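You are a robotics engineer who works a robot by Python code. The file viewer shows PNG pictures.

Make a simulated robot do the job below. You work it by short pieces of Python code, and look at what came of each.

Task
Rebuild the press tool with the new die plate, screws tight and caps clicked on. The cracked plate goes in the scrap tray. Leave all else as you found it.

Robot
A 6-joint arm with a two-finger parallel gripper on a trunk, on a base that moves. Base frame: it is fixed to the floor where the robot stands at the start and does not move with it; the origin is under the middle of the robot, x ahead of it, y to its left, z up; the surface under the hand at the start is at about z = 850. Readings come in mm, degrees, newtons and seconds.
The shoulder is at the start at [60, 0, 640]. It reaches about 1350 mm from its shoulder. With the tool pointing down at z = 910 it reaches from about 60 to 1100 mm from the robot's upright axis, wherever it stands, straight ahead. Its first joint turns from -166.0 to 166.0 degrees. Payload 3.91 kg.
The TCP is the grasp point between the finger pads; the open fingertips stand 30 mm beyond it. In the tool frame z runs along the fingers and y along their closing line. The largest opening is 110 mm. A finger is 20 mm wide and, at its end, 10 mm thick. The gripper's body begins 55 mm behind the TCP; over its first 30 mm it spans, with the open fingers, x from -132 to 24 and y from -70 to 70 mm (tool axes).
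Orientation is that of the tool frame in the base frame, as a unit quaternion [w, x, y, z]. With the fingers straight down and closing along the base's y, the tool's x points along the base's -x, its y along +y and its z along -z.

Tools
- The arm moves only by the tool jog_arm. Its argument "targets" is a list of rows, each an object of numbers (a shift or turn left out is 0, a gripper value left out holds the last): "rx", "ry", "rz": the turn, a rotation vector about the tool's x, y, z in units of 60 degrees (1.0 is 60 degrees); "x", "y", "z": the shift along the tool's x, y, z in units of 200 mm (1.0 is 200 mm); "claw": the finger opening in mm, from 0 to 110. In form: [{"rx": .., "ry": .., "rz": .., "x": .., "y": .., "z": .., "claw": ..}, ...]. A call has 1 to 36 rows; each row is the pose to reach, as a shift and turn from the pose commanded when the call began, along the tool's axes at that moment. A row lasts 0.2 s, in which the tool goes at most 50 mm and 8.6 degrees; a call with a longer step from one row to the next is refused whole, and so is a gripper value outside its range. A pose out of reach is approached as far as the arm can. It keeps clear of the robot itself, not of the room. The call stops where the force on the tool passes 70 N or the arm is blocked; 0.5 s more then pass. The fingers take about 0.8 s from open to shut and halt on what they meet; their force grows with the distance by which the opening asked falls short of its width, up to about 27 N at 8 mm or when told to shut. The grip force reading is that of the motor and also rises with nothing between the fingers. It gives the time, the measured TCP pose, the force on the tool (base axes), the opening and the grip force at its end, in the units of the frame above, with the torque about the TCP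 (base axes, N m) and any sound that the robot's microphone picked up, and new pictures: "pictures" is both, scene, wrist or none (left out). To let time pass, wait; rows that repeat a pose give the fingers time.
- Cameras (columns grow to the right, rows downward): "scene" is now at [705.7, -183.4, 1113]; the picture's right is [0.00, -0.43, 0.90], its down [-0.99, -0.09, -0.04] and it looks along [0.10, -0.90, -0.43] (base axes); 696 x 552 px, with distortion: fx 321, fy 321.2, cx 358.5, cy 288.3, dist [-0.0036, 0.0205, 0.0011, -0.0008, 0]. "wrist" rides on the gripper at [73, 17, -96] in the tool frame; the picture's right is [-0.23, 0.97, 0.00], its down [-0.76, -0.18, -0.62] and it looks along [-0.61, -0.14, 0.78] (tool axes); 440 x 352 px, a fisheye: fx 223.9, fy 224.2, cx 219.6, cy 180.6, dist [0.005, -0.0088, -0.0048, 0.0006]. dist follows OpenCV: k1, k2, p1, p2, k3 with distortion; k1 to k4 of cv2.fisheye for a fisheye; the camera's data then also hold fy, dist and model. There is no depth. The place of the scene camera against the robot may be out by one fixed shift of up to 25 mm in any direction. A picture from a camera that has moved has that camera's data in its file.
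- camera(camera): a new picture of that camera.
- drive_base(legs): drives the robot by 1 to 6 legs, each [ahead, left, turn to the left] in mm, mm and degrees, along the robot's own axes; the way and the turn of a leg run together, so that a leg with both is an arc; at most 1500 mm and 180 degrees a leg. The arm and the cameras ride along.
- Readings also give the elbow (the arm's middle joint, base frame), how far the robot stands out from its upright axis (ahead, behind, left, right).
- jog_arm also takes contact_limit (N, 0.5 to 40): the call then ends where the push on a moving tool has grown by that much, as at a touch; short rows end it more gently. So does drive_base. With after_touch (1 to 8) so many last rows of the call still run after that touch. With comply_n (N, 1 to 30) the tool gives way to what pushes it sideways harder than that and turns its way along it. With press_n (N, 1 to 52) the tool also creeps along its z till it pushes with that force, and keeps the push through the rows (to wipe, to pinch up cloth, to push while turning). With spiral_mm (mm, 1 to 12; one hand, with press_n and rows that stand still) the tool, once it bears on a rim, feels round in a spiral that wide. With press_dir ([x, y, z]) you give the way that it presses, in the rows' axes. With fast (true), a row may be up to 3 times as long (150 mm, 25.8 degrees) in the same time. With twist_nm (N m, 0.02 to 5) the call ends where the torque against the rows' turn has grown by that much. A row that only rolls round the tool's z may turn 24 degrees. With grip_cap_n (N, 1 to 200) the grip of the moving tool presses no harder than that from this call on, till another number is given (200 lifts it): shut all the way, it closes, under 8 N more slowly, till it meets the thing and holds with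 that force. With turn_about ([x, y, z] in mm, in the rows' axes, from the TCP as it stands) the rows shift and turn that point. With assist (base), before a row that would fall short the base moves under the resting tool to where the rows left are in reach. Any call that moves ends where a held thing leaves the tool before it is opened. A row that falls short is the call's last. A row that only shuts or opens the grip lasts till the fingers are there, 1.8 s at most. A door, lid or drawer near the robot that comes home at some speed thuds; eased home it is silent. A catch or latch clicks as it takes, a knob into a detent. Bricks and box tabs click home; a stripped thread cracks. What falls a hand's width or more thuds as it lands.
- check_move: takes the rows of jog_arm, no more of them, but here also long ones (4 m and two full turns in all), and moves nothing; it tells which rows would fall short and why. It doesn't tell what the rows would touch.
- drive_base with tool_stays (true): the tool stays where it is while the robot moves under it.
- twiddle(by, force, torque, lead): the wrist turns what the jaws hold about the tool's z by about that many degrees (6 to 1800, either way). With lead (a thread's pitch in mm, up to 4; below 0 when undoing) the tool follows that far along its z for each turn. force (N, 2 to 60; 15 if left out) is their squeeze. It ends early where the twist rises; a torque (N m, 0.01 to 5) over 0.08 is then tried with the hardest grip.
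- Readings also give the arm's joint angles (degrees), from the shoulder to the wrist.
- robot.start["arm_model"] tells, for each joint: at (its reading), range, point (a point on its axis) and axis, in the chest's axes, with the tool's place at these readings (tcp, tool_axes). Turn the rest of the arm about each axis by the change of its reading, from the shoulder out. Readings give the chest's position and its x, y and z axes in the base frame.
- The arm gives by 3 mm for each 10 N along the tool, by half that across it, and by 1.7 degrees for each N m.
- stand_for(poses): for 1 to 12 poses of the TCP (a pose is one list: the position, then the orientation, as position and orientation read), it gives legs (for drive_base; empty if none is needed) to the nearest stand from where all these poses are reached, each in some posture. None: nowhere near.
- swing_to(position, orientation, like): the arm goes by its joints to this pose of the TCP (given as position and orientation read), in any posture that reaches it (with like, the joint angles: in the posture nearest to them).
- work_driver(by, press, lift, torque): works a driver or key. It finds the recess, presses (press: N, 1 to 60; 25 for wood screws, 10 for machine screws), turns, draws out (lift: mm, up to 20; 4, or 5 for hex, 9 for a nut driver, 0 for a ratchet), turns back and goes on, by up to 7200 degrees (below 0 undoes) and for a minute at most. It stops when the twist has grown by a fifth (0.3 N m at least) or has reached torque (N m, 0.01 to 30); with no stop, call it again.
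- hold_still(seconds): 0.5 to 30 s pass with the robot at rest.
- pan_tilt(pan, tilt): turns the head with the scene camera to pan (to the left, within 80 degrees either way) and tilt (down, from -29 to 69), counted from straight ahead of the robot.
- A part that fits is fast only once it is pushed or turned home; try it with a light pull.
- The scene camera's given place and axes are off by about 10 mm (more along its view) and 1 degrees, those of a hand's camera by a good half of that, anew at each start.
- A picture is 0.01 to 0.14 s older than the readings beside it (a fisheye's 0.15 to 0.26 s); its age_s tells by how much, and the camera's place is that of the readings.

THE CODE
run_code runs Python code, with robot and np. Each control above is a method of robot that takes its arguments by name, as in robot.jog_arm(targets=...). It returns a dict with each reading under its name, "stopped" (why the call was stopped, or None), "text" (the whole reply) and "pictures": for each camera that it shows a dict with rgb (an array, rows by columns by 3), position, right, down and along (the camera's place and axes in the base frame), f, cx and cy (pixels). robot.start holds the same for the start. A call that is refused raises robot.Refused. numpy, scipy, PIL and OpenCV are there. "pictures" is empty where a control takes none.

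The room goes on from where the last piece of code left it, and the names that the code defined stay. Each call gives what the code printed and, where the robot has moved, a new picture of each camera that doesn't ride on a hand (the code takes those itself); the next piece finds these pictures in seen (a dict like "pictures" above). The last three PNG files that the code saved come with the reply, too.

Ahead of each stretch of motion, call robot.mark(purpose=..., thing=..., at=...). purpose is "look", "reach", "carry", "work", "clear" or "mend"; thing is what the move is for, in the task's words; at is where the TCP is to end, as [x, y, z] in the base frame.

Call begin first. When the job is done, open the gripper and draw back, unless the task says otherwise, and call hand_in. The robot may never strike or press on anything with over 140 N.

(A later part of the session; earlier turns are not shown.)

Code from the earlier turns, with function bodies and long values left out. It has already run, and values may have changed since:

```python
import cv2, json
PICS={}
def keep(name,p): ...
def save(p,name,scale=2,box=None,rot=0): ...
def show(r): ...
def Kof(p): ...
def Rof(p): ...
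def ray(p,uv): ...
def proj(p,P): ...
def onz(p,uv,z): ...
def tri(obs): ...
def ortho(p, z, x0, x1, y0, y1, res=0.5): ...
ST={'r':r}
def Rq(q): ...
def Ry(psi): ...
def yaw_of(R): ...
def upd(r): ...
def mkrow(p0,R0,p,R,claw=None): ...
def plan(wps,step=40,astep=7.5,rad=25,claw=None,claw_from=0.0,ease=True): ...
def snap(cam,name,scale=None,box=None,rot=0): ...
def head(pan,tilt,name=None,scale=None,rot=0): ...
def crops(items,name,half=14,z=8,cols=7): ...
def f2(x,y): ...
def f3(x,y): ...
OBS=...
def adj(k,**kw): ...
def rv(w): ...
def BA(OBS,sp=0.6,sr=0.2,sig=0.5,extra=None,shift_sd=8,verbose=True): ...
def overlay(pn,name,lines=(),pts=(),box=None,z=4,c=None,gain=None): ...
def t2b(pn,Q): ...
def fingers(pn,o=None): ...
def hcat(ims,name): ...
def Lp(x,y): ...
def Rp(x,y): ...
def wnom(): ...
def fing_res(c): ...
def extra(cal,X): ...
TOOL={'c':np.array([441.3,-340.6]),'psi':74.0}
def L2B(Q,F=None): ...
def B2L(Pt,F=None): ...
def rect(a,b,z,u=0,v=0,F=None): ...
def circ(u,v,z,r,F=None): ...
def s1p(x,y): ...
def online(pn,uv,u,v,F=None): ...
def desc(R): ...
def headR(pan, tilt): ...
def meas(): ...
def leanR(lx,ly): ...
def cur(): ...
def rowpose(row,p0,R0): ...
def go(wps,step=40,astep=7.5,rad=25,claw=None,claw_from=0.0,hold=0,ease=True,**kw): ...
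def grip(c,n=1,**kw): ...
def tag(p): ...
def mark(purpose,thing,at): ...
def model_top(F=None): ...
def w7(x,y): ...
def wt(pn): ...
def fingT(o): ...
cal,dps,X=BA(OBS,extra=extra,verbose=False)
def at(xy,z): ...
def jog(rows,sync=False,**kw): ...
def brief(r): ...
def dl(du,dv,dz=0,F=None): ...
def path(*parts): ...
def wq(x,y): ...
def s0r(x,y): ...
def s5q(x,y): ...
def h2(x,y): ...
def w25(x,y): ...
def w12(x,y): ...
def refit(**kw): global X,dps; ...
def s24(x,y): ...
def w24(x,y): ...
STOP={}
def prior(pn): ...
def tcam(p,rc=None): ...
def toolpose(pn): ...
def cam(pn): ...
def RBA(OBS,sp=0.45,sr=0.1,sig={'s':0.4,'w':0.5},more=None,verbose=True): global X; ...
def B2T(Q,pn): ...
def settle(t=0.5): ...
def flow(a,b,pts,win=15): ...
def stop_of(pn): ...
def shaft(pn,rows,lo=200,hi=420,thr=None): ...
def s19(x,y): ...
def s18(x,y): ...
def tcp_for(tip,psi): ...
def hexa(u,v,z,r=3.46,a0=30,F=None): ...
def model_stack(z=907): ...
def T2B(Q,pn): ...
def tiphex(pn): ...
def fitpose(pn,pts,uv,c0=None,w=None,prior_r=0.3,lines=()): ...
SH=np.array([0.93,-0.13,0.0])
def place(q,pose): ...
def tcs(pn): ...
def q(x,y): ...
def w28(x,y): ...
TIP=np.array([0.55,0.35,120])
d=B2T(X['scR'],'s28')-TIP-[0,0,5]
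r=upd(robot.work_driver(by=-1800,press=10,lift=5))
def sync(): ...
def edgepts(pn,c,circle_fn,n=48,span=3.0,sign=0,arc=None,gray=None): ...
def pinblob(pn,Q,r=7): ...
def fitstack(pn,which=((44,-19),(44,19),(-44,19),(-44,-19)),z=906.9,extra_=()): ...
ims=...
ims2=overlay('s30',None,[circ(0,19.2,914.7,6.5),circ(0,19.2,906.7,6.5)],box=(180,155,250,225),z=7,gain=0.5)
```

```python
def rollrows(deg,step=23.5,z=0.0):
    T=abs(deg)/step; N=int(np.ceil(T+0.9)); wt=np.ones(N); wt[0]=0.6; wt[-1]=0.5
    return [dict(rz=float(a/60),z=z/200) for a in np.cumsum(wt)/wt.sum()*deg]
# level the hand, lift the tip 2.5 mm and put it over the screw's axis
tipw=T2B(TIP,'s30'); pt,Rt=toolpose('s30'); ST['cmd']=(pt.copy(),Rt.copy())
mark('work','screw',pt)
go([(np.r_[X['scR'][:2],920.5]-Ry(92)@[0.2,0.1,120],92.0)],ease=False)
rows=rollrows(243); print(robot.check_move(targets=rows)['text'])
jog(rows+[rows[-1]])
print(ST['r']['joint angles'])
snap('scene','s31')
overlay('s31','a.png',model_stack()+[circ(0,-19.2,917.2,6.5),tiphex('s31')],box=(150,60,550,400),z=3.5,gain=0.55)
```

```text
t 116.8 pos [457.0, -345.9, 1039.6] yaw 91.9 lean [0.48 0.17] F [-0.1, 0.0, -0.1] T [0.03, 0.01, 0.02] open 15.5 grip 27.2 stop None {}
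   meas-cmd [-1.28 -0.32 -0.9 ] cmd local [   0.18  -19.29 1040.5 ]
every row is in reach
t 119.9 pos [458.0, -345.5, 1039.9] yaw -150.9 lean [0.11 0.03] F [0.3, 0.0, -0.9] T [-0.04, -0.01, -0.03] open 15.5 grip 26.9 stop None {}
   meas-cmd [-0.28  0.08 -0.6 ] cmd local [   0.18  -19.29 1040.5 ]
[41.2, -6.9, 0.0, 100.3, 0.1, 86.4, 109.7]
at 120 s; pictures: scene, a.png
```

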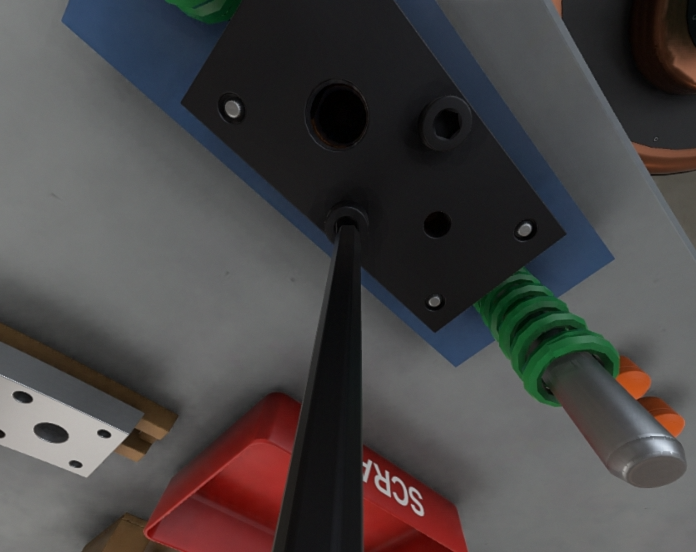

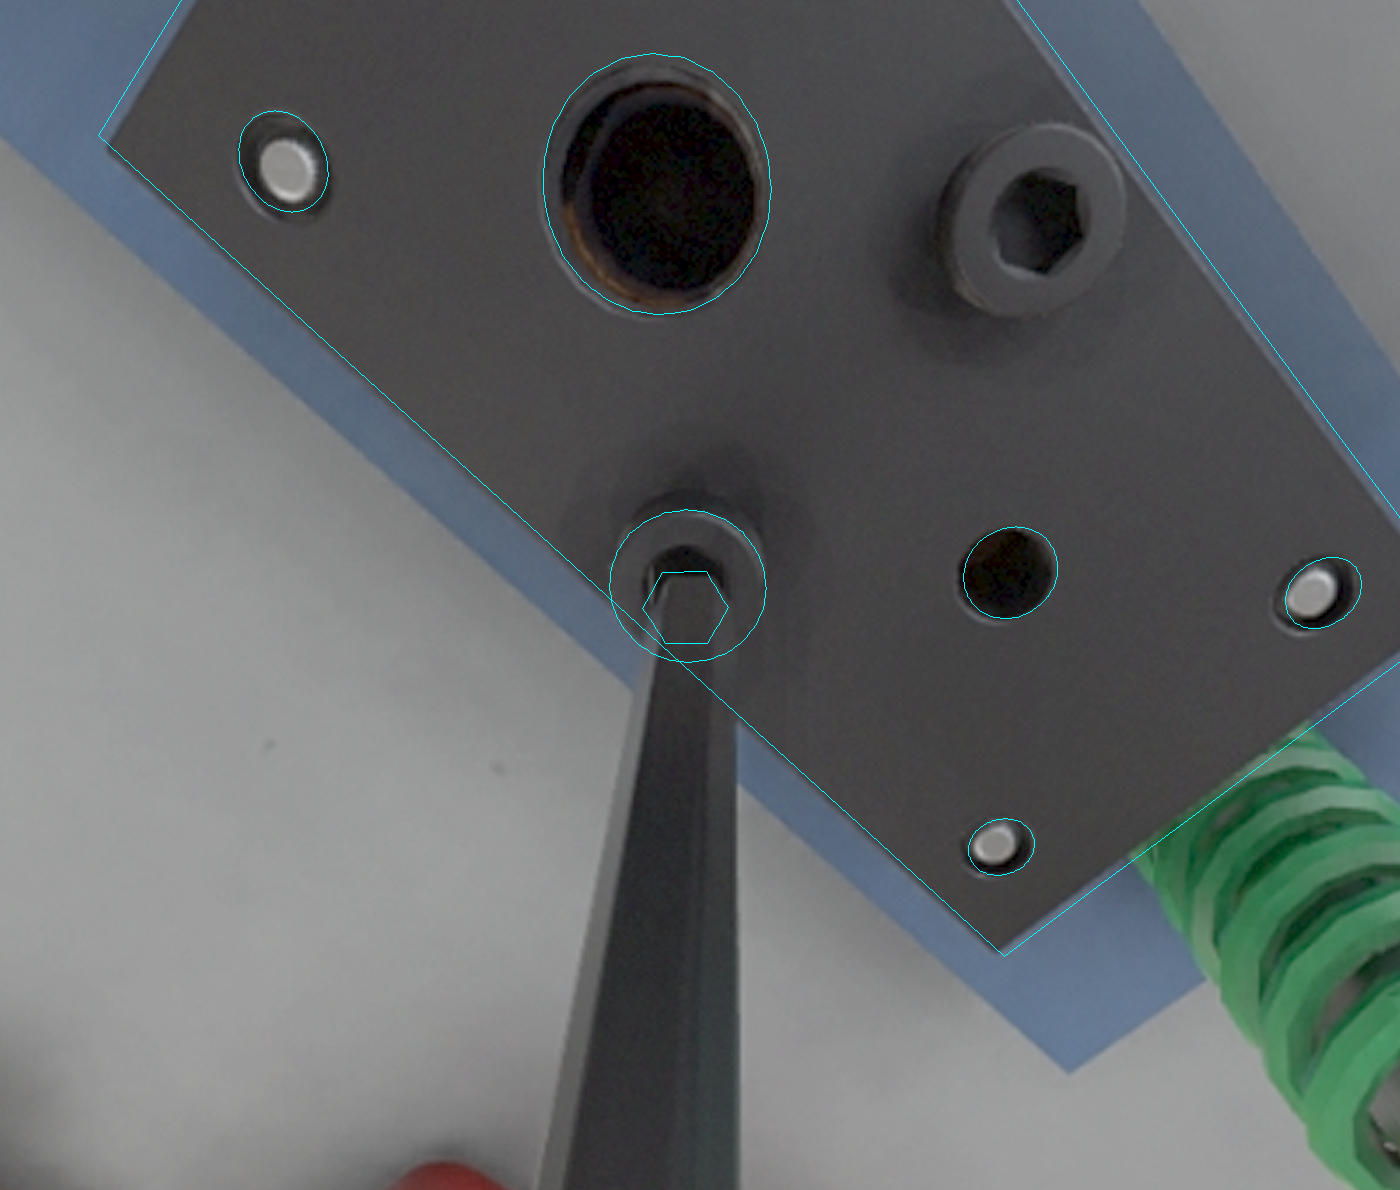

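```python
fitstack('s31',((44,-19),(44,19),(-44,-19)),extra_=[([55,-27.7,907],q(1001,953)),([-55,-27.7,907],q(107,146))])
print('tip',B2L(T2B(TIP,'s31')),'screw',B2L(X['scR']))
r=go([(cur()[0]+[0,0,-10],None)],step=2.5,ease=False,contact_limit=5)
snap('scene','s32'); fitstack('s32',((44,-19),(44,19),(-44,-19))); print('tip',B2L(T2B(TIP,'s32')))
hcat([overlay(n_,None,box=(310,190,380,260),z=10,gain=0.45) for n_ in ['s31','s32']],'a.png')
```

```text
fit [-0.12 -0.69  1.65  0.2   0.18 -0.01] res [ 0.6 -0.   0.1  0.2 -0.5 -0.7 -0.6 -0.1  0.4  0.6]
tip [  0.08 -19.45 921.55] screw [ -0.04 -19.26 914.8 ]
t 121.3 pos [456.4, -347.5, 1031.4] yaw -151.3 lean [0.17 0.28] F [-0.5, -0.3, 2.6] T [0.0, 0.0, -0.01] open 15.5 grip 26.5 stop None {}
   meas-cmd [-1.88 -1.92  0.9 ] cmd local [   0.18  -19.29 1030.5 ]
fit [ 0.53  0.61  1.88 -0.13 -0.05 -0.04] res [ 0.4 -0.1 -0.3  0.2 -0.1 -0.1]
tip [ -0.86 -19.62 913.29]
at 121 s; pictures: scene, a.png
```

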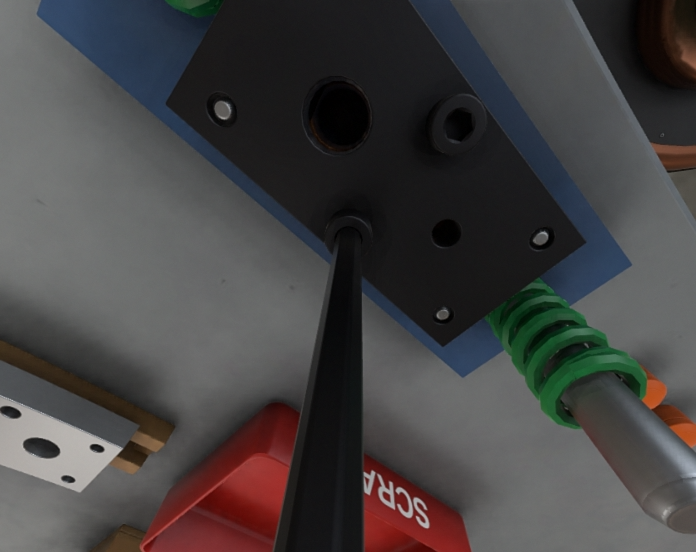

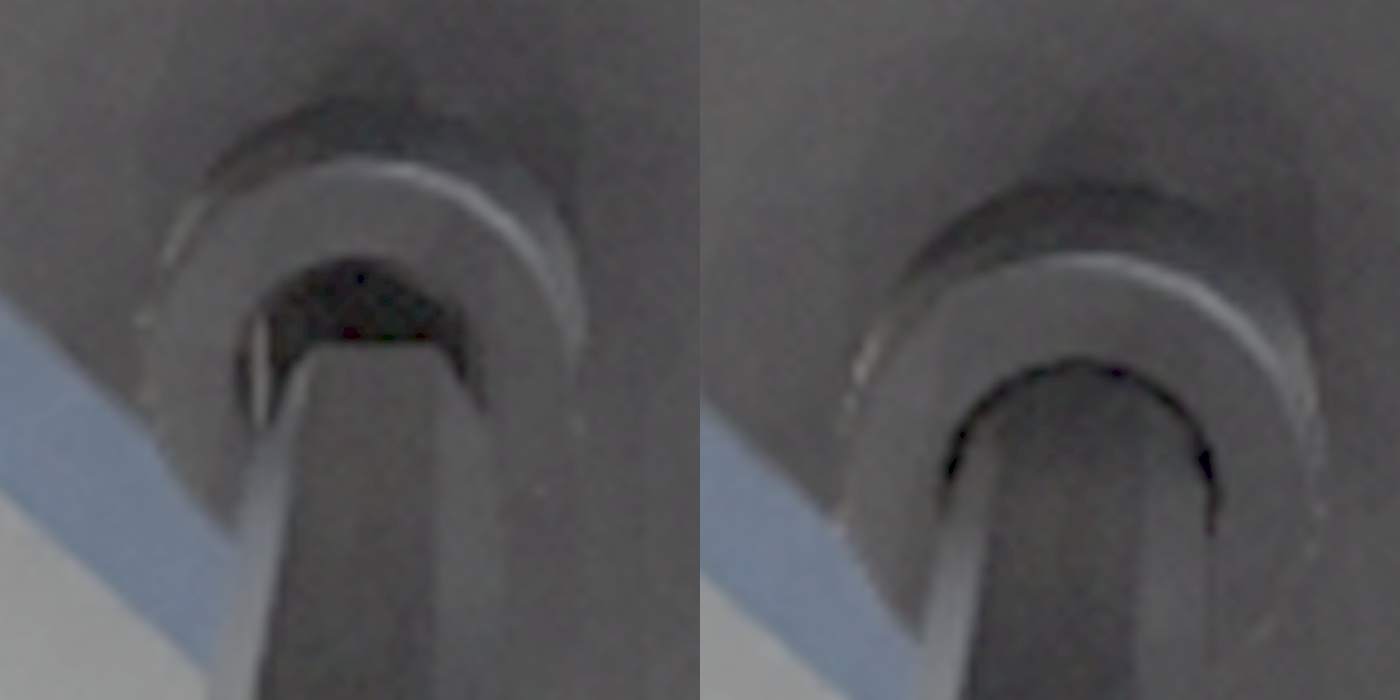

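```python
def strokerows(deg,pitch=1.25):
    return rollrows(deg)
def headz(pn,u,v,z0,show=None):
    """height of a screw head's top, from its rim (hidden part left out)"""
    c=cam(pn); g=cv2.GaussianBlur(cv2.cvtColor(PICS[pn]['rgb'],cv2.COLOR_RGB2GRAY).astype(np.float32),(0,0),0.6)
    return overlay(pn,None,[circ(u,v,z0,6.5),circ(u,v,z0-8,6.5)],box=(310,185,385,260),z=7,gain=0.45)
rows=rollrows(-270); jog(rows,twist_nm=0.6)
print(ST['r']['joint angles'])
snap('scene','s33')
def backrows(deg,lift):
    return [dict(z=-lift*0.6/200),dict(z=-lift/200),dict(z=-lift/200)]+rollrows(deg,z=-lift)
jog(backrows(303,8.5)+[dict(rz=303/60,z=-8.5/200)])
print(ST['r']['joint angles'])
snap('scene','s34')
fitstack('s34',((44,-19),(44,19),(-44,-19))); print('tip',B2L(T2B(TIP,'s34')))
hcat([headz('s34',0,-19.2,z) for z in(917.2,918.2,919.2)],'a.png')
```

```text
t 124.5 pos [457.4, -345.7, 1030.9] yaw 118.7 lean [ 0.26 -0.02] F [-0.8, 0.9, 4.4] T [-0.03, -0.01, 0.02] open 15.5 grip 26.9 stop None {}
   meas-cmd [-0.88 -0.12  0.4 ] cmd local [   0.18  -19.29 1030.5 ]
[41.2, -7.0, 0.0, 101.2, 0.1, 85.4, -159.9]
t 128.7 pos [458.4, -345.8, 1039.1] yaw 176.0 lean [0.24 0.22] F [0.4, -0.3, -0.9] T [0.01, 0.03, -0.04] open 15.5 grip 26.8 stop None {}
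   meas-cmd [ 0.12 -0.22  0.1 ] cmd local [   0.18  -19.29 1039.  ]
[41.2, -6.8, 0.0, 100.4, 0.3, 86.3, 142.8]
fit [ 0.34  0.38  0.87 -0.26  0.13 -0.15] res [ 0.1 -0.6  0.1  0.4 -0.2  0.1]
tip [  0.06 -20.55 919.97]
at 129 s; pictures: scene, a.png
```

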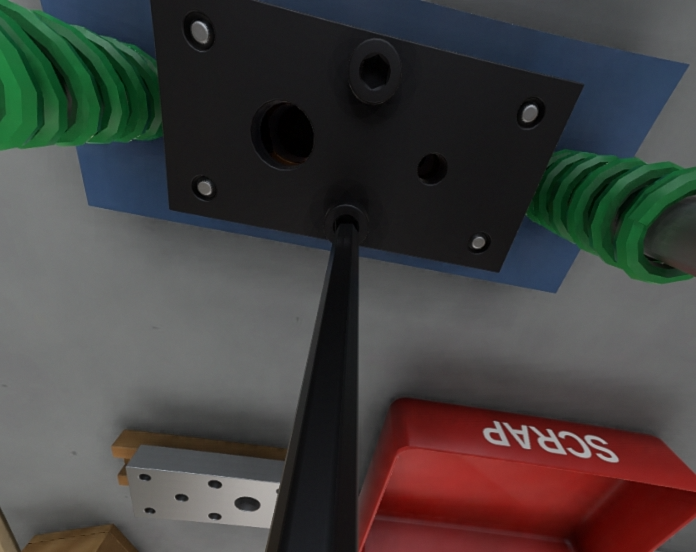

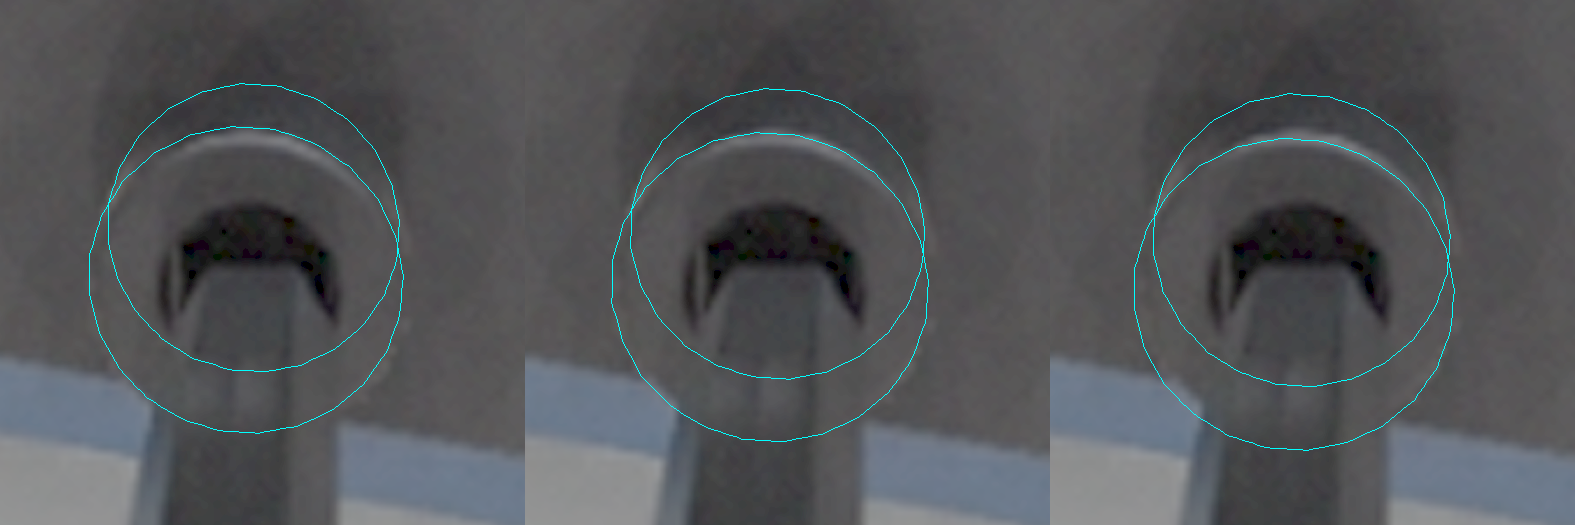

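```python
NP=[35]
def nm(): NP[0]+=1; return NP[0]
def cycle(deg,down,up,back=True,twist=0.6):
    rows=[dict(z=down*f/200) for f in(0.45,0.8,1.0,1.0)]+rollrows(deg,z=down)
    r=jog(rows,twist_nm=twist)
    if r['stopped'] or not back: return r,None
    rows=backrows(-deg,up); jog(rows+[rows[-1]]); n='s%d'%nm(); snap('scene',n); return r,n
def rimz(pn,u,v,z0):
    """height of the head's top from the bright rim facing the camera"""
    c=cam(pn); g=cv2.GaussianBlur(cv2.cvtColor(PICS[pn]['rgb'],cv2.COLOR_RGB2GRAY).astype(np.float32),(0,0),0.5)
    cl=B2L(c['position']); a0=np.arctan2(cl[1]-v,cl[0]-u); t=a0+np.radians(np.linspace(-40,40,21)); zs=np.arange(z0-3,z0+3,0.05); sc=[]
    for z in zs:
        uv=proj(c,L2B(np.c_[u+6.3*np.cos(t),v+6.3*np.sin(t),np.full(21,z)])).astype(np.float32); sc.append(cv2.remap(g,uv[:,:1],uv[:,1:],cv2.INTER_CUBIC).mean())
    return zs[int(np.argmax(sc))]
print('rim',rimz('s34',0,-19.2,918))
ns=[]; z=918.2
for i in range(3):
    r,n=cycle(-303,7.5,8.5)
    if n is None: break
    fitstack(n); z=rimz(n,0,-19.2,z+0.7); print('>>> head top',z,'tip',B2L(T2B(TIP,n))); ns.append((n,z))
hcat([headz(n,0,-19.2,z) for n,z in ns],'a.png')
```

```text
rim 918.349999999997
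t 132.9 pos [457.7, -345.9, 1037.3] yaw 118.6 lean [0.12 0.2 ] F [-1.7, 1.6, 10.4] T [0.11, 0.22, -0.05] open 15.5 grip 26.8 stop None {}
   meas-cmd [-0.58 -0.32  5.8 ] cmd local [   0.18  -19.29 1031.5 ]
t 137.1 pos [458.2, -347.3, 1039.2] yaw 176.0 lean [0.12 0.23] F [0.9, -0.4, -0.4] T [0.01, -0.02, 0.0] open 15.5 grip 27.6 stop None {}
   meas-cmd [-0.08 -1.72 -0.8 ] cmd local [   0.18  -19.29 1040.  ]
fit [-0.05 -0.05  1.13  0.41  0.07  0.25] res [ 0.2 -0.1  0.2  0.2 -0.4  0.6  0.  -0.8]
>>> head top 919.6999999999966 tip [ -0.6  -20.   920.33]
t 141.3 pos [456.7, -345.8, 1038.3] yaw 118.7 lean [ 0.39 -0.23] F [-0.8, -0.1, 12.6] T [0.05, 0.07, -0.05] open 15.5 grip 26.8 stop None {}
   meas-cmd [-1.58 -0.22  5.8 ] cmd local [   0.18  -19.29 1032.5 ]
t 145.5 pos [458.1, -347.4, 1040.3] yaw 176.0 lean [0.23 0.11] F [-0.8, 0.2, -0.6] T [0.01, 0.02, -0.03] open 15.5 grip 27.2 stop None {}
   meas-cmd [-0.18 -1.82 -0.7 ] cmd local [   0.18  -19.29 1041.  ]
fit [ 0.57 -0.27  0.67  0.37  0.13  0.19] res [ 0.3 -0.5  0.3  0.5 -0.5  0.7 -0.1 -1. ]
>>> head top 922.2999999999922 tip [ -0.91 -20.83 920.97]
t 149.8 pos [456.8, -344.5, 1039.2] yaw 118.4 lean [ 0.24 -0.27] F [-0.8, -1.0, 12.9] T [-0.07, 0.16, -0.04] open 15.5 grip 27.1 stop None {}
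   meas-cmd [-1.48  1.08  5.7 ] cmd local [   0.18  -19.29 1033.5 ]
t 153.8 pos [457.7, -345.6, 1041.7] yaw 176.2 lean [0.01 0.23] F [0.4, 0.2, -0.1] T [-0.02, -0.02, 0.01] open 15.5 grip 26.8 stop None {}
   meas-cmd [-0.58 -0.02 -0.3 ] cmd local [   0.18  -19.29 1042.  ]
fit [ 1.52 -1.67  0.6   0.38  0.33  0.17] res [ 0.3 -0.3  0.2  0.5 -0.8  0.6  0.5 -1. ]
>>> head top 921.8999999999905 tip [ -0.42 -20.54 922.3 ]
at 154 s; pictures: scene, a.png
```

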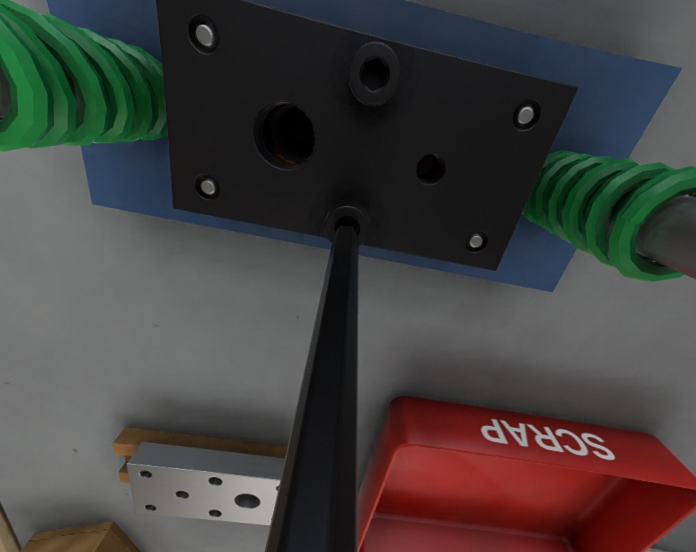

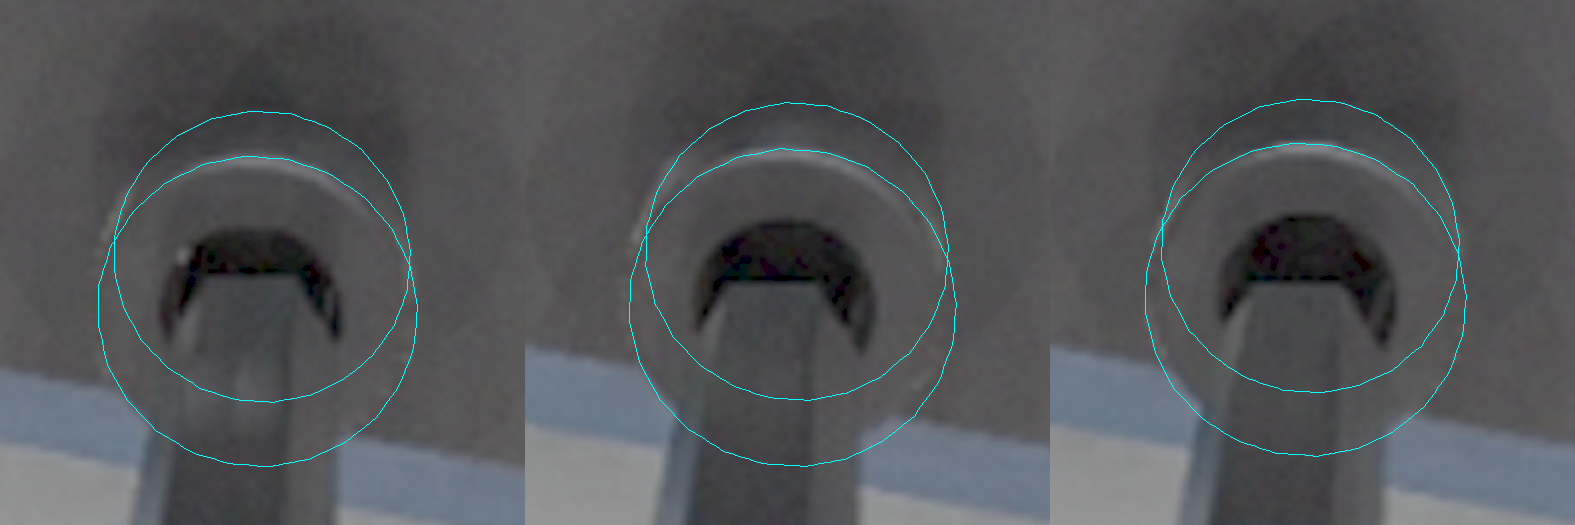

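```python
def enh(pn,box,z=14,lo=5,hi=60,lines=()):
    p=PICS[pn]; keep_=p['rgb']; g=cv2.cvtColor(keep_,cv2.COLOR_RGB2GRAY).astype(np.float32); g=cv2.GaussianBlur(g,(0,0),0.5)
    g=(np.clip((g-lo)/(hi-lo),0,1)**0.7*255).astype(np.uint8); p['rgb']=np.dstack([g]*3)
    im=overlay(pn,None,lines,box=box,z=z); p['rgb']=keep_; return im
hcat([enh(n_,(325,200,370,250),z=9,lo=0,hi=45) for n_ in ['s29','s30','s31','s32']],'a.png')
hcat([enh(n_,(325,200,370,250),z=9,lo=0,hi=45) for n_ in ['s33','s34','s36','s38']],'b.png')
hcat([enh('s38',(345,35,405,110),z=9,lo=0,hi=45),enh('s18',(100,380,210,470),z=7,lo=0,hi=70)],'c.png')
```

```text
at 154 s; pictures: a.png, b.png, c.png
```

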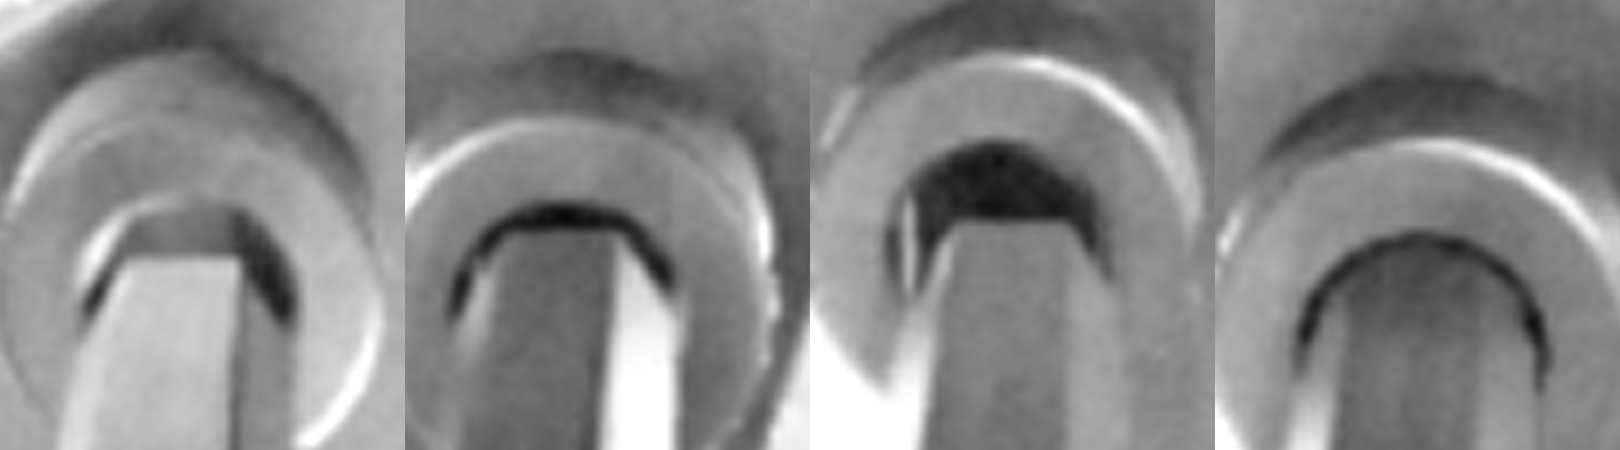

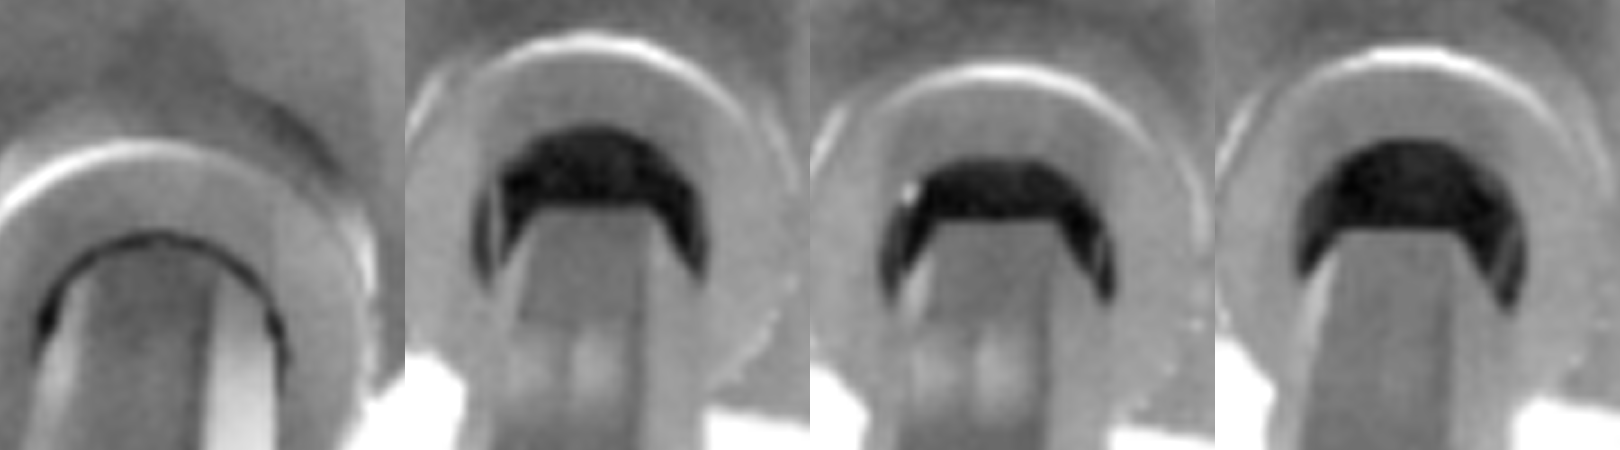

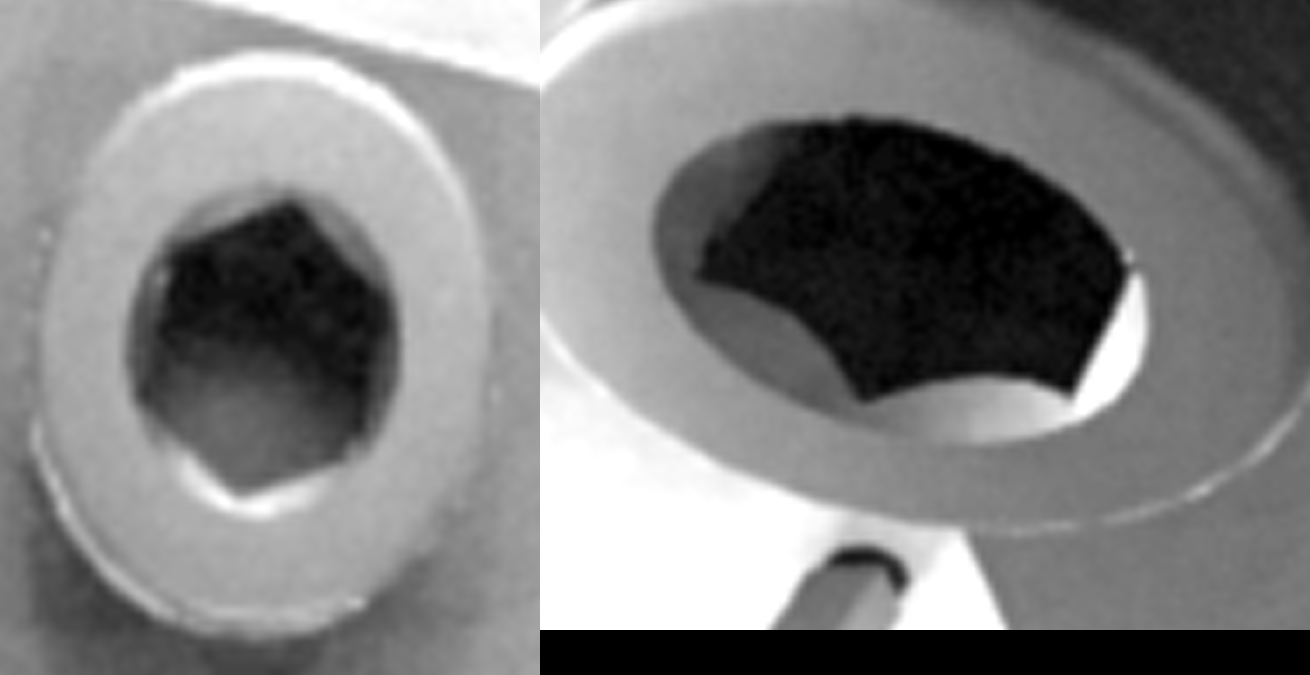

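```python
def cycle(deg,down,up,back=None,twist=0.6):
    rows=[dict(z=down*f/200) for f in(0.45,0.8,1.0,1.0)]+rollrows(deg,z=down)
    r=jog(rows,twist_nm=twist); n0='s%d'%nm(); snap('scene',n0)
    if r['stopped'] or back is None: return r,n0,None
    rows=backrows(back,up); jog(rows+[rows[-1]]); n='s%d'%nm(); snap('scene',n); return r,n0,n
ns=[]; z=921.3
for i,(a,b) in enumerate([(-303,312),(-312,312)]):
    r,n0,n=cycle(a,7.0,8.5,b)
    if n is None: break
    fitstack(n); z=rimz(n,0,-19.2,z+0.5); print('>>> head top',z,'tip',B2L(T2B(TIP,n))); ns+=[n0,n]
hcat([enh(n_,(320,195,375,255),z=7,lo=0,hi=45) for n_ in ns],'a.png')
```

```text
t 158.0 pos [456.8, -346.4, 1037.6] yaw 118.7 lean [-0.08  0.31] F [-1.0, 1.3, 4.9] T [0.11, 0.25, 0.0] open 15.5 grip 26.6 stop None {}
   meas-cmd [-1.48 -0.82  2.6 ] cmd local [   0.18  -19.29 1035.  ]
t 162.2 pos [457.7, -346.5, 1043.7] yaw 167.1 lean [0.48 0.18] F [0.2, -0.6, -0.1] T [-0.01, 0.0, 0.03] open 15.5 grip 26.7 stop None {}
   meas-cmd [-0.58 -0.92  0.2 ] cmd local [   0.18  -19.29 1043.5 ]
fit [ 1.67 -0.13  0.54  0.17  0.71  0.1 ] res [ 0.7 -1.4  0.6  1.4 -1.4  1.3  0.2 -1.9]
>>> head top 924.5999999999947 tip [ -0.49 -20.59 924.24]
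t 166.6 pos [456.2, -347.0, 1038.2] yaw 118.6 lean [0.41 0.02] F [-0.5, -0.3, 5.8] T [-0.13, 0.04, 0.0] open 15.5 grip 27.0 stop None {}
   meas-cmd [-2.08 -1.42  1.7 ] cmd local [   0.18  -19.29 1036.5 ]
t 170.9 pos [457.5, -346.6, 1045.4] yaw 167.1 lean [0.14 0.21] F [-0.5, 0.4, -1.5] T [0.01, -0.01, 0.01] open 15.5 grip 26.9 stop None {}
   meas-cmd [-0.78 -1.02  0.4 ] cmd local [   0.18  -19.29 1045.  ]
fit [ 1.89 -1.3   0.42  0.36  0.46  0.22] res [ 0.4 -0.7  0.4  0.8 -1.1  1.   0.3 -1.5]
>>> head top 923.8499999999931 tip [ -1.22 -20.59 925.82]
at 171 s; pictures: scene, a.png
```

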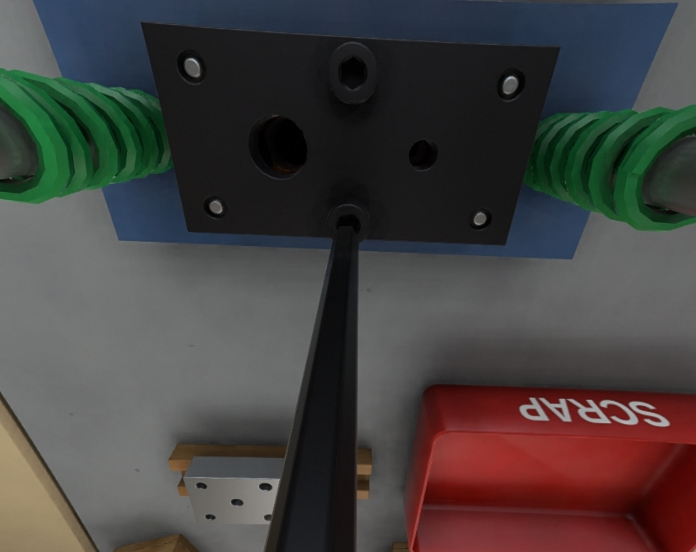

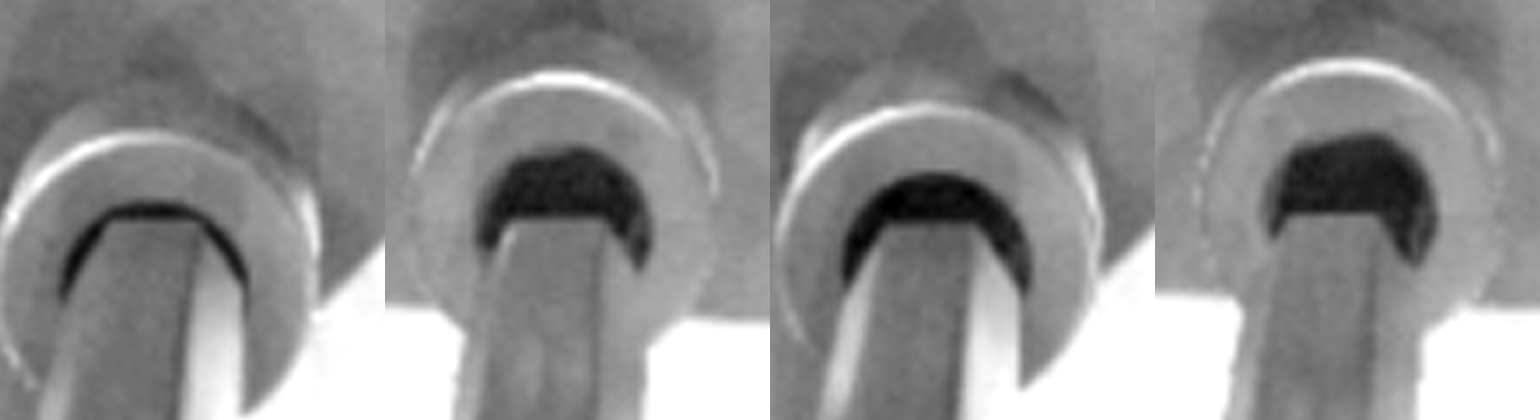

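```python
settle(); sync0=cur()
n='s%d'%nm(); snap('scene',n); wn='w%d'%NP[0]; snap('wrist',wn); print(n,ST['r']['head pan, tilt'])
fitstack(n)
M=model_stack()+[rect(105,45,873.2)]+[circ(0,19.2,914.7,6.5),circ(0,-19.2,921,6.5),tiphex(n)]
overlay(n,'a.png',M,box=(100,0,690,290),z=2.7,gain=0.5)
overlay(wn,'b.png',M,box=(150,40,300,130),z=9,gain=0.5)
```

```text
t 171.4 pos [457.1, -346.5, 1045.5] yaw 166.9 lean [ 0.23 -0.03] F [-0.2, 0.2, 0.1] T [-0.01, -0.01, 0.01] open 15.5 grip 26.4 stop None {'mean force': [-0.26, -0.09, -0.64]}
s43 [-0.1, 28.0]
fit [ 1.65 -1.61  0.24  0.52  0.35  0.42] res [ 0.3 -0.5  0.5  0.5 -0.8  1.2  0.1 -1.5]
at 171 s; pictures: scene, a.png, b.png
```

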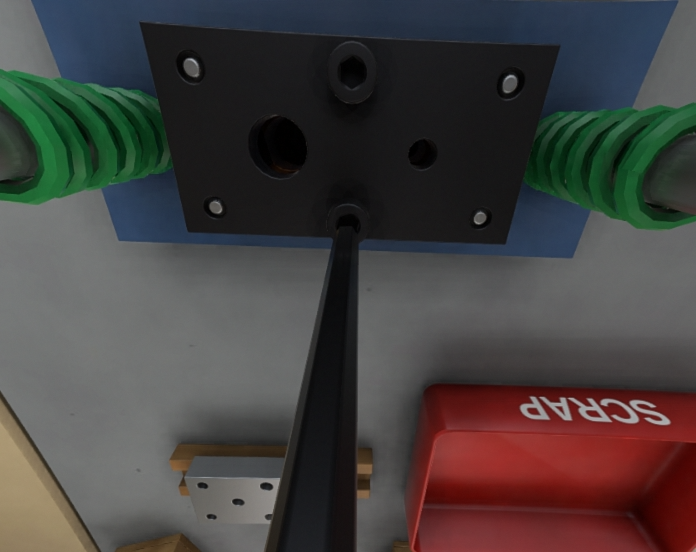

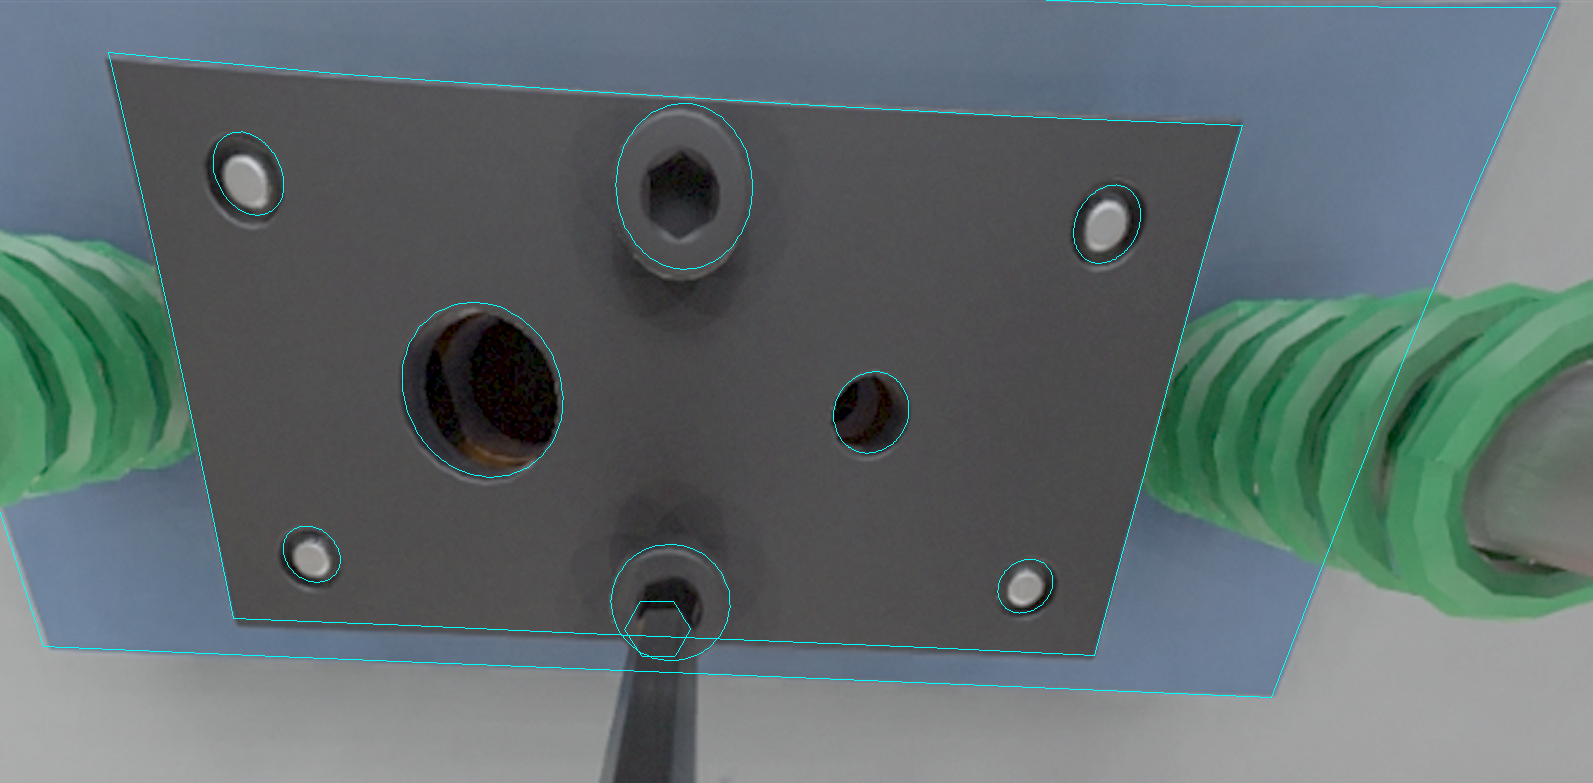

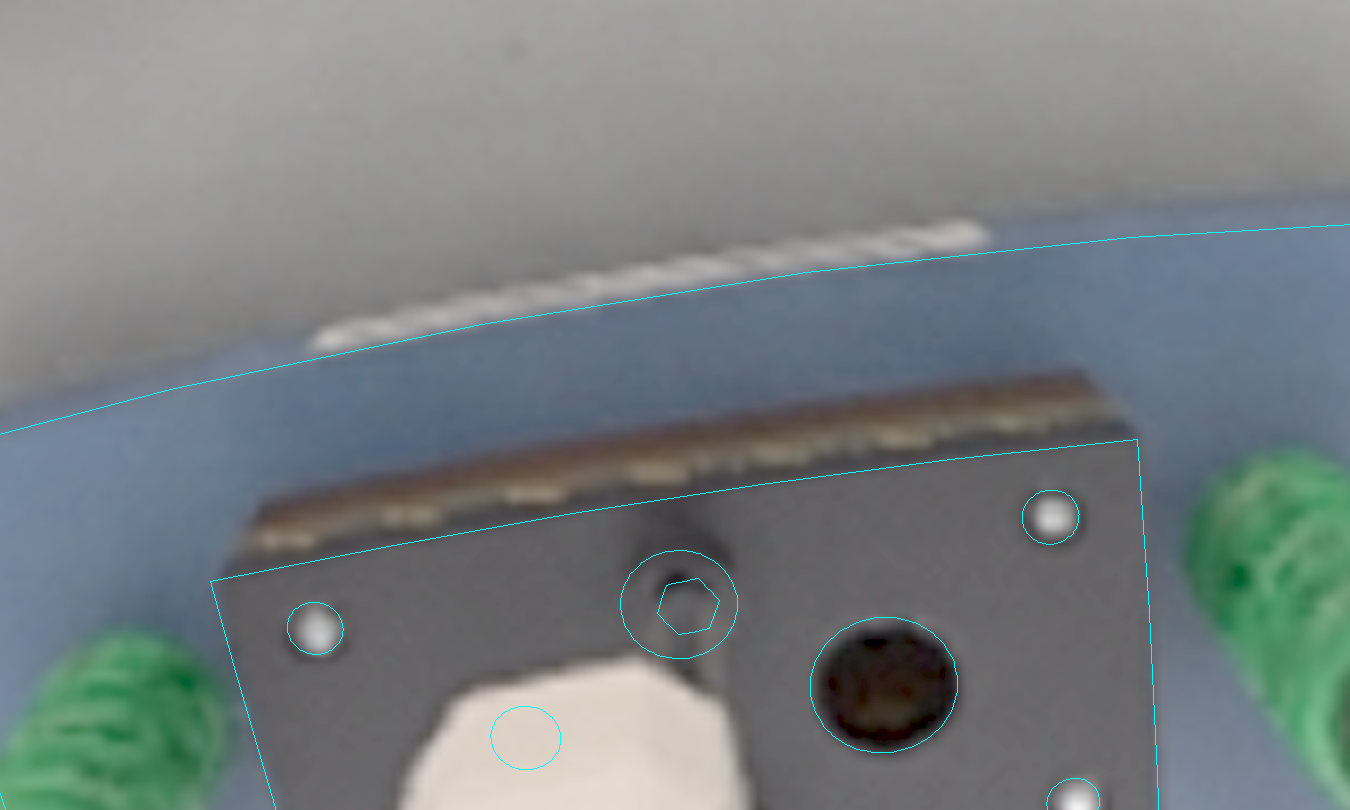

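```python
def pinblob(pn,Q,r=None,u0=None):
    g=cv2.GaussianBlur(cv2.cvtColor(PICS[pn]['rgb'],cv2.COLOR_RGB2GRAY).astype(np.float32),(0,0),0.6); c=cam(pn); u=proj(c,Q)[0] if u0 is None else np.array(u0,float)
    rp=np.linalg.norm(proj(c,np.array(Q)+[2,0,0])[0]-proj(c,Q)[0]); rp=max(rp,np.linalg.norm(proj(c,np.array(Q)+[0,2,0])[0]-proj(c,Q)[0]))
    ys,xs=np.mgrid[0:g.shape[0],0:g.shape[1]]
    dog=cv2.GaussianBlur(g,(0,0),rp*0.6)-cv2.GaussianBlur(g,(0,0),rp*1.3)
    m=(xs-u[0])**2+(ys-u[1])**2<(2*rp)**2; k=np.argmax(np.where(m,dog,-1e9)); u=np.array([xs.ravel()[k],ys.ravel()[k]],float)
    for _ in range(2):
        m=(xs-u[0])**2+(ys-u[1])**2<(1.6*rp)**2
        t=(np.percentile(g[m],92)+np.percentile(g[m],10))/2; w=np.where(m,np.clip((g-t)/10+0.5,0,1),0); u=np.array([(xs*w).sum(),(ys*w).sum()])/w.sum()
    return u
def fitstack(pn,which=((44,-19),(44,19),(-44,19),(-44,-19)),z=906.9,extra_=()):
    STOP.pop(stop_of(pn),None)
    pts=[L2B([a,b,z]) for a,b in which]; uv=[pinblob(pn,Q) for Q in pts]
    for Q,u in extra_: pts.append(L2B(Q)); uv.append(u)
    return fitpose(pn,pts,uv,prior_r=0.2)
for n_,z in [('s34',918),('s36',919),('s37',920),('s38',921),('s40',921),('s42',921),('s43',921)]:
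    fitstack(n_,((44,-19),(44,19),(-44,19),(-44,-19))); print(n_,'rim',round(rimz(n_,0,-19.2,z),2),'tip',B2L(T2B(TIP,n_)))
z=rimz('s43',0,-19.2,921)
M=[circ(0,-19.2,z,6.5),circ(0,-19.2,z,3.8),circ(0,-19.2,z-8,6.5)]
hcat([enh('s43',(320,190,375,245),z=14,lo=0,hi=60,lines=M),enh('w43',(210,92,245,127),z=22,lo=10,hi=70,lines=M)],'a.png')
```

```text
fit [-0.03 -0.32  0.96 -0.01  0.02  0.06] res [ 0.1 -0.1 -0.   0.1 -0.1  0.   0.  -0. ]
s34 rim 918.05 tip [ -0.15 -20.47 920.07]
fit [-0.32  0.98  1.23  0.03  0.01  0.06] res [ 0.1  0.1 -0.1 -0.  -0.1  0.   0.2 -0.1]
s36 rim 919.1 tip [ -0.4  -19.8  920.43]
fit [0.08 0.7  0.85 0.01 0.   0.01] res [ 0.1 -0.  -0.   0.  -0.1  0.   0.  -0.1]
s37 rim 921.45 tip [ -0.76 -20.57 921.15]
fit [ 0.65 -0.58  0.59  0.01  0.02  0.01] res [ 0.  -0.   0.   0.  -0.1  0.   0.1 -0.1]
s38 rim 920.75 tip [ -0.17 -20.25 922.29]
fit [-0.49  0.57  0.62 -0.02  0.01 -0.  ] res [ 0.1 -0.  -0.1  0.1 -0.1 -0.1  0.1  0. ]
s40 rim 921.45 tip [ -0.38 -19.84 924.33]
fit [ 0.51 -0.15  0.36 -0.01  0.    0.02] res [ 0.1 -0.  -0.   0.  -0.   0.   0.  -0. ]
s42 rim 921.6 tip [ -0.98 -20.09 925.77]
fit [ 0.63 -0.11  0.27 -0.    0.02  0.09] res [ 0.  -0.1  0.   0.  -0.1  0.1  0.1 -0. ]
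s43 rim 921.55 tip [ -0.91 -20.14 925.77]
at 171 s; pictures: a.png
```

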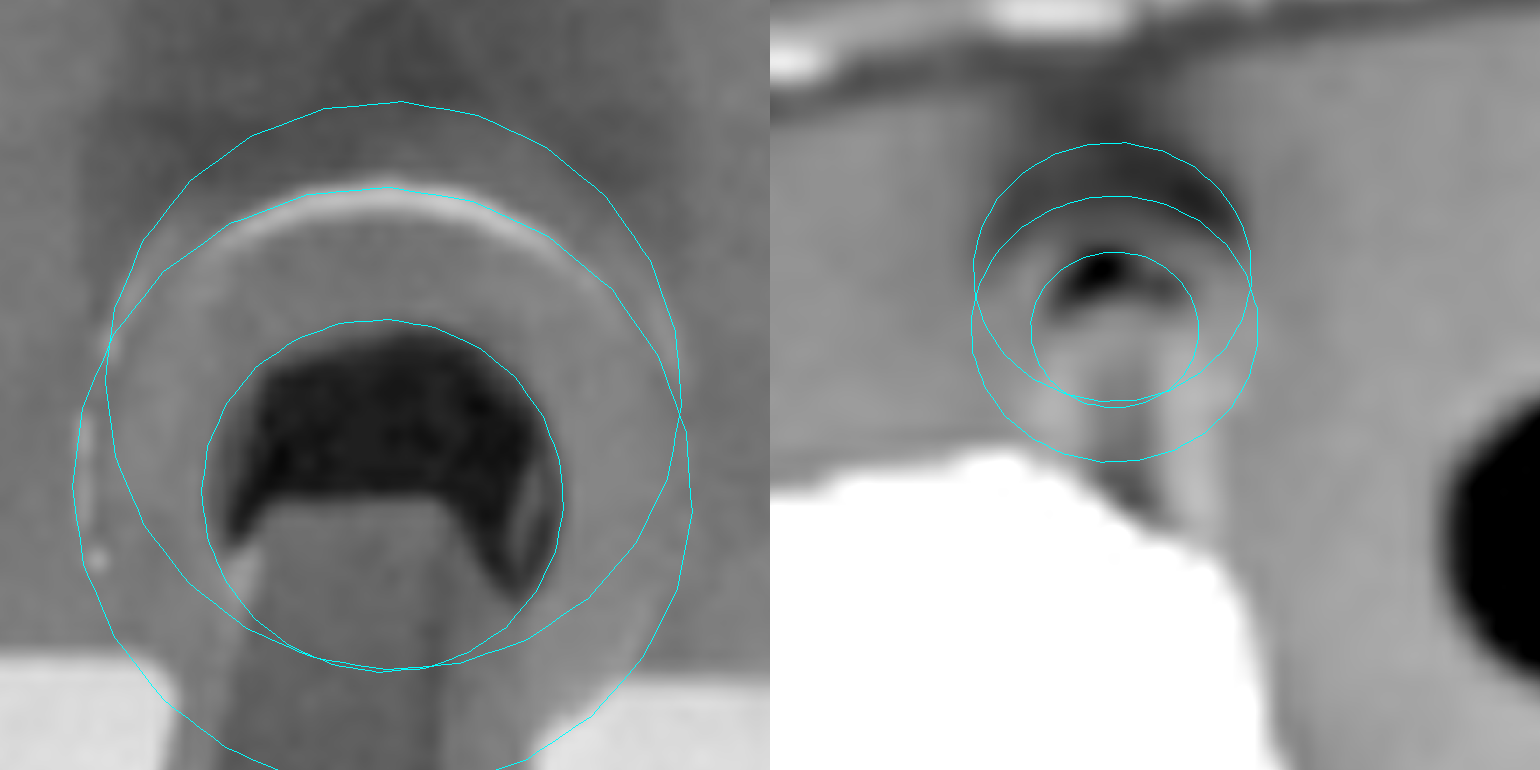

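```python
vv=B2L(onz(cam('s43'),[(100+681/2.7,151/2.7),(100+681/2.7,242/2.7)],914)); print(vv, np.degrees(np.arctan2(*(vv[0]-vv[1])[1::-1])))
TIP=np.array([0.4,0.2,120])
def resync(pn): 
    pt,Rt=toolpose(pn); ST['cmd']=(pt.copy(),Rt.copy())
resync('s43')
tg=tcp_for(L2B([0,19.2,920]),194)
mark('work','screw',tg)
go([(tg+[0,0,8],194),(tg,194)],step=20,rad=5,hold=3)
n='s%d'%nm(); snap('scene',n); fitstack(n,((44,-19),(44,19),(-44,19))); print('tip',B2L(T2B(TIP,n)),desc(toolpose(n)[1]))
enh(n,(315,185,380,250),z=12,lo=0,hi=60,lines=[circ(0,19.2,914.7,6.5),tiphex(n)]).save('a.png')
```

```text
[[  0.03  22.55 914.  ]
 [  0.24  15.36 914.  ]] 91.71030639306363
t 173.3 pos [420.7, -335.0, 1040.4] yaw -166.1 lean [-0.11 -0.01] F [0.2, 0.3, -0.9] T [0.01, 0.01, -0.01] open 15.5 grip 26.7 stop None {'mean force': [0.15, 0.02, -0.62]}
   meas-cmd [-0.1   0.04  0.4 ] cmd local [  -0.03   19.65 1040.  ]
fit [ 0.95  0.6   0.41  0.    0.02 -0.03] res [ 0.1 -0.1 -0.1  0.2 -0.  -0.1]
tip [  0.86  18.77 920.81] yaw -166.10 lean [-0.1   0.03]
at 173 s; pictures: scene, a.png
```

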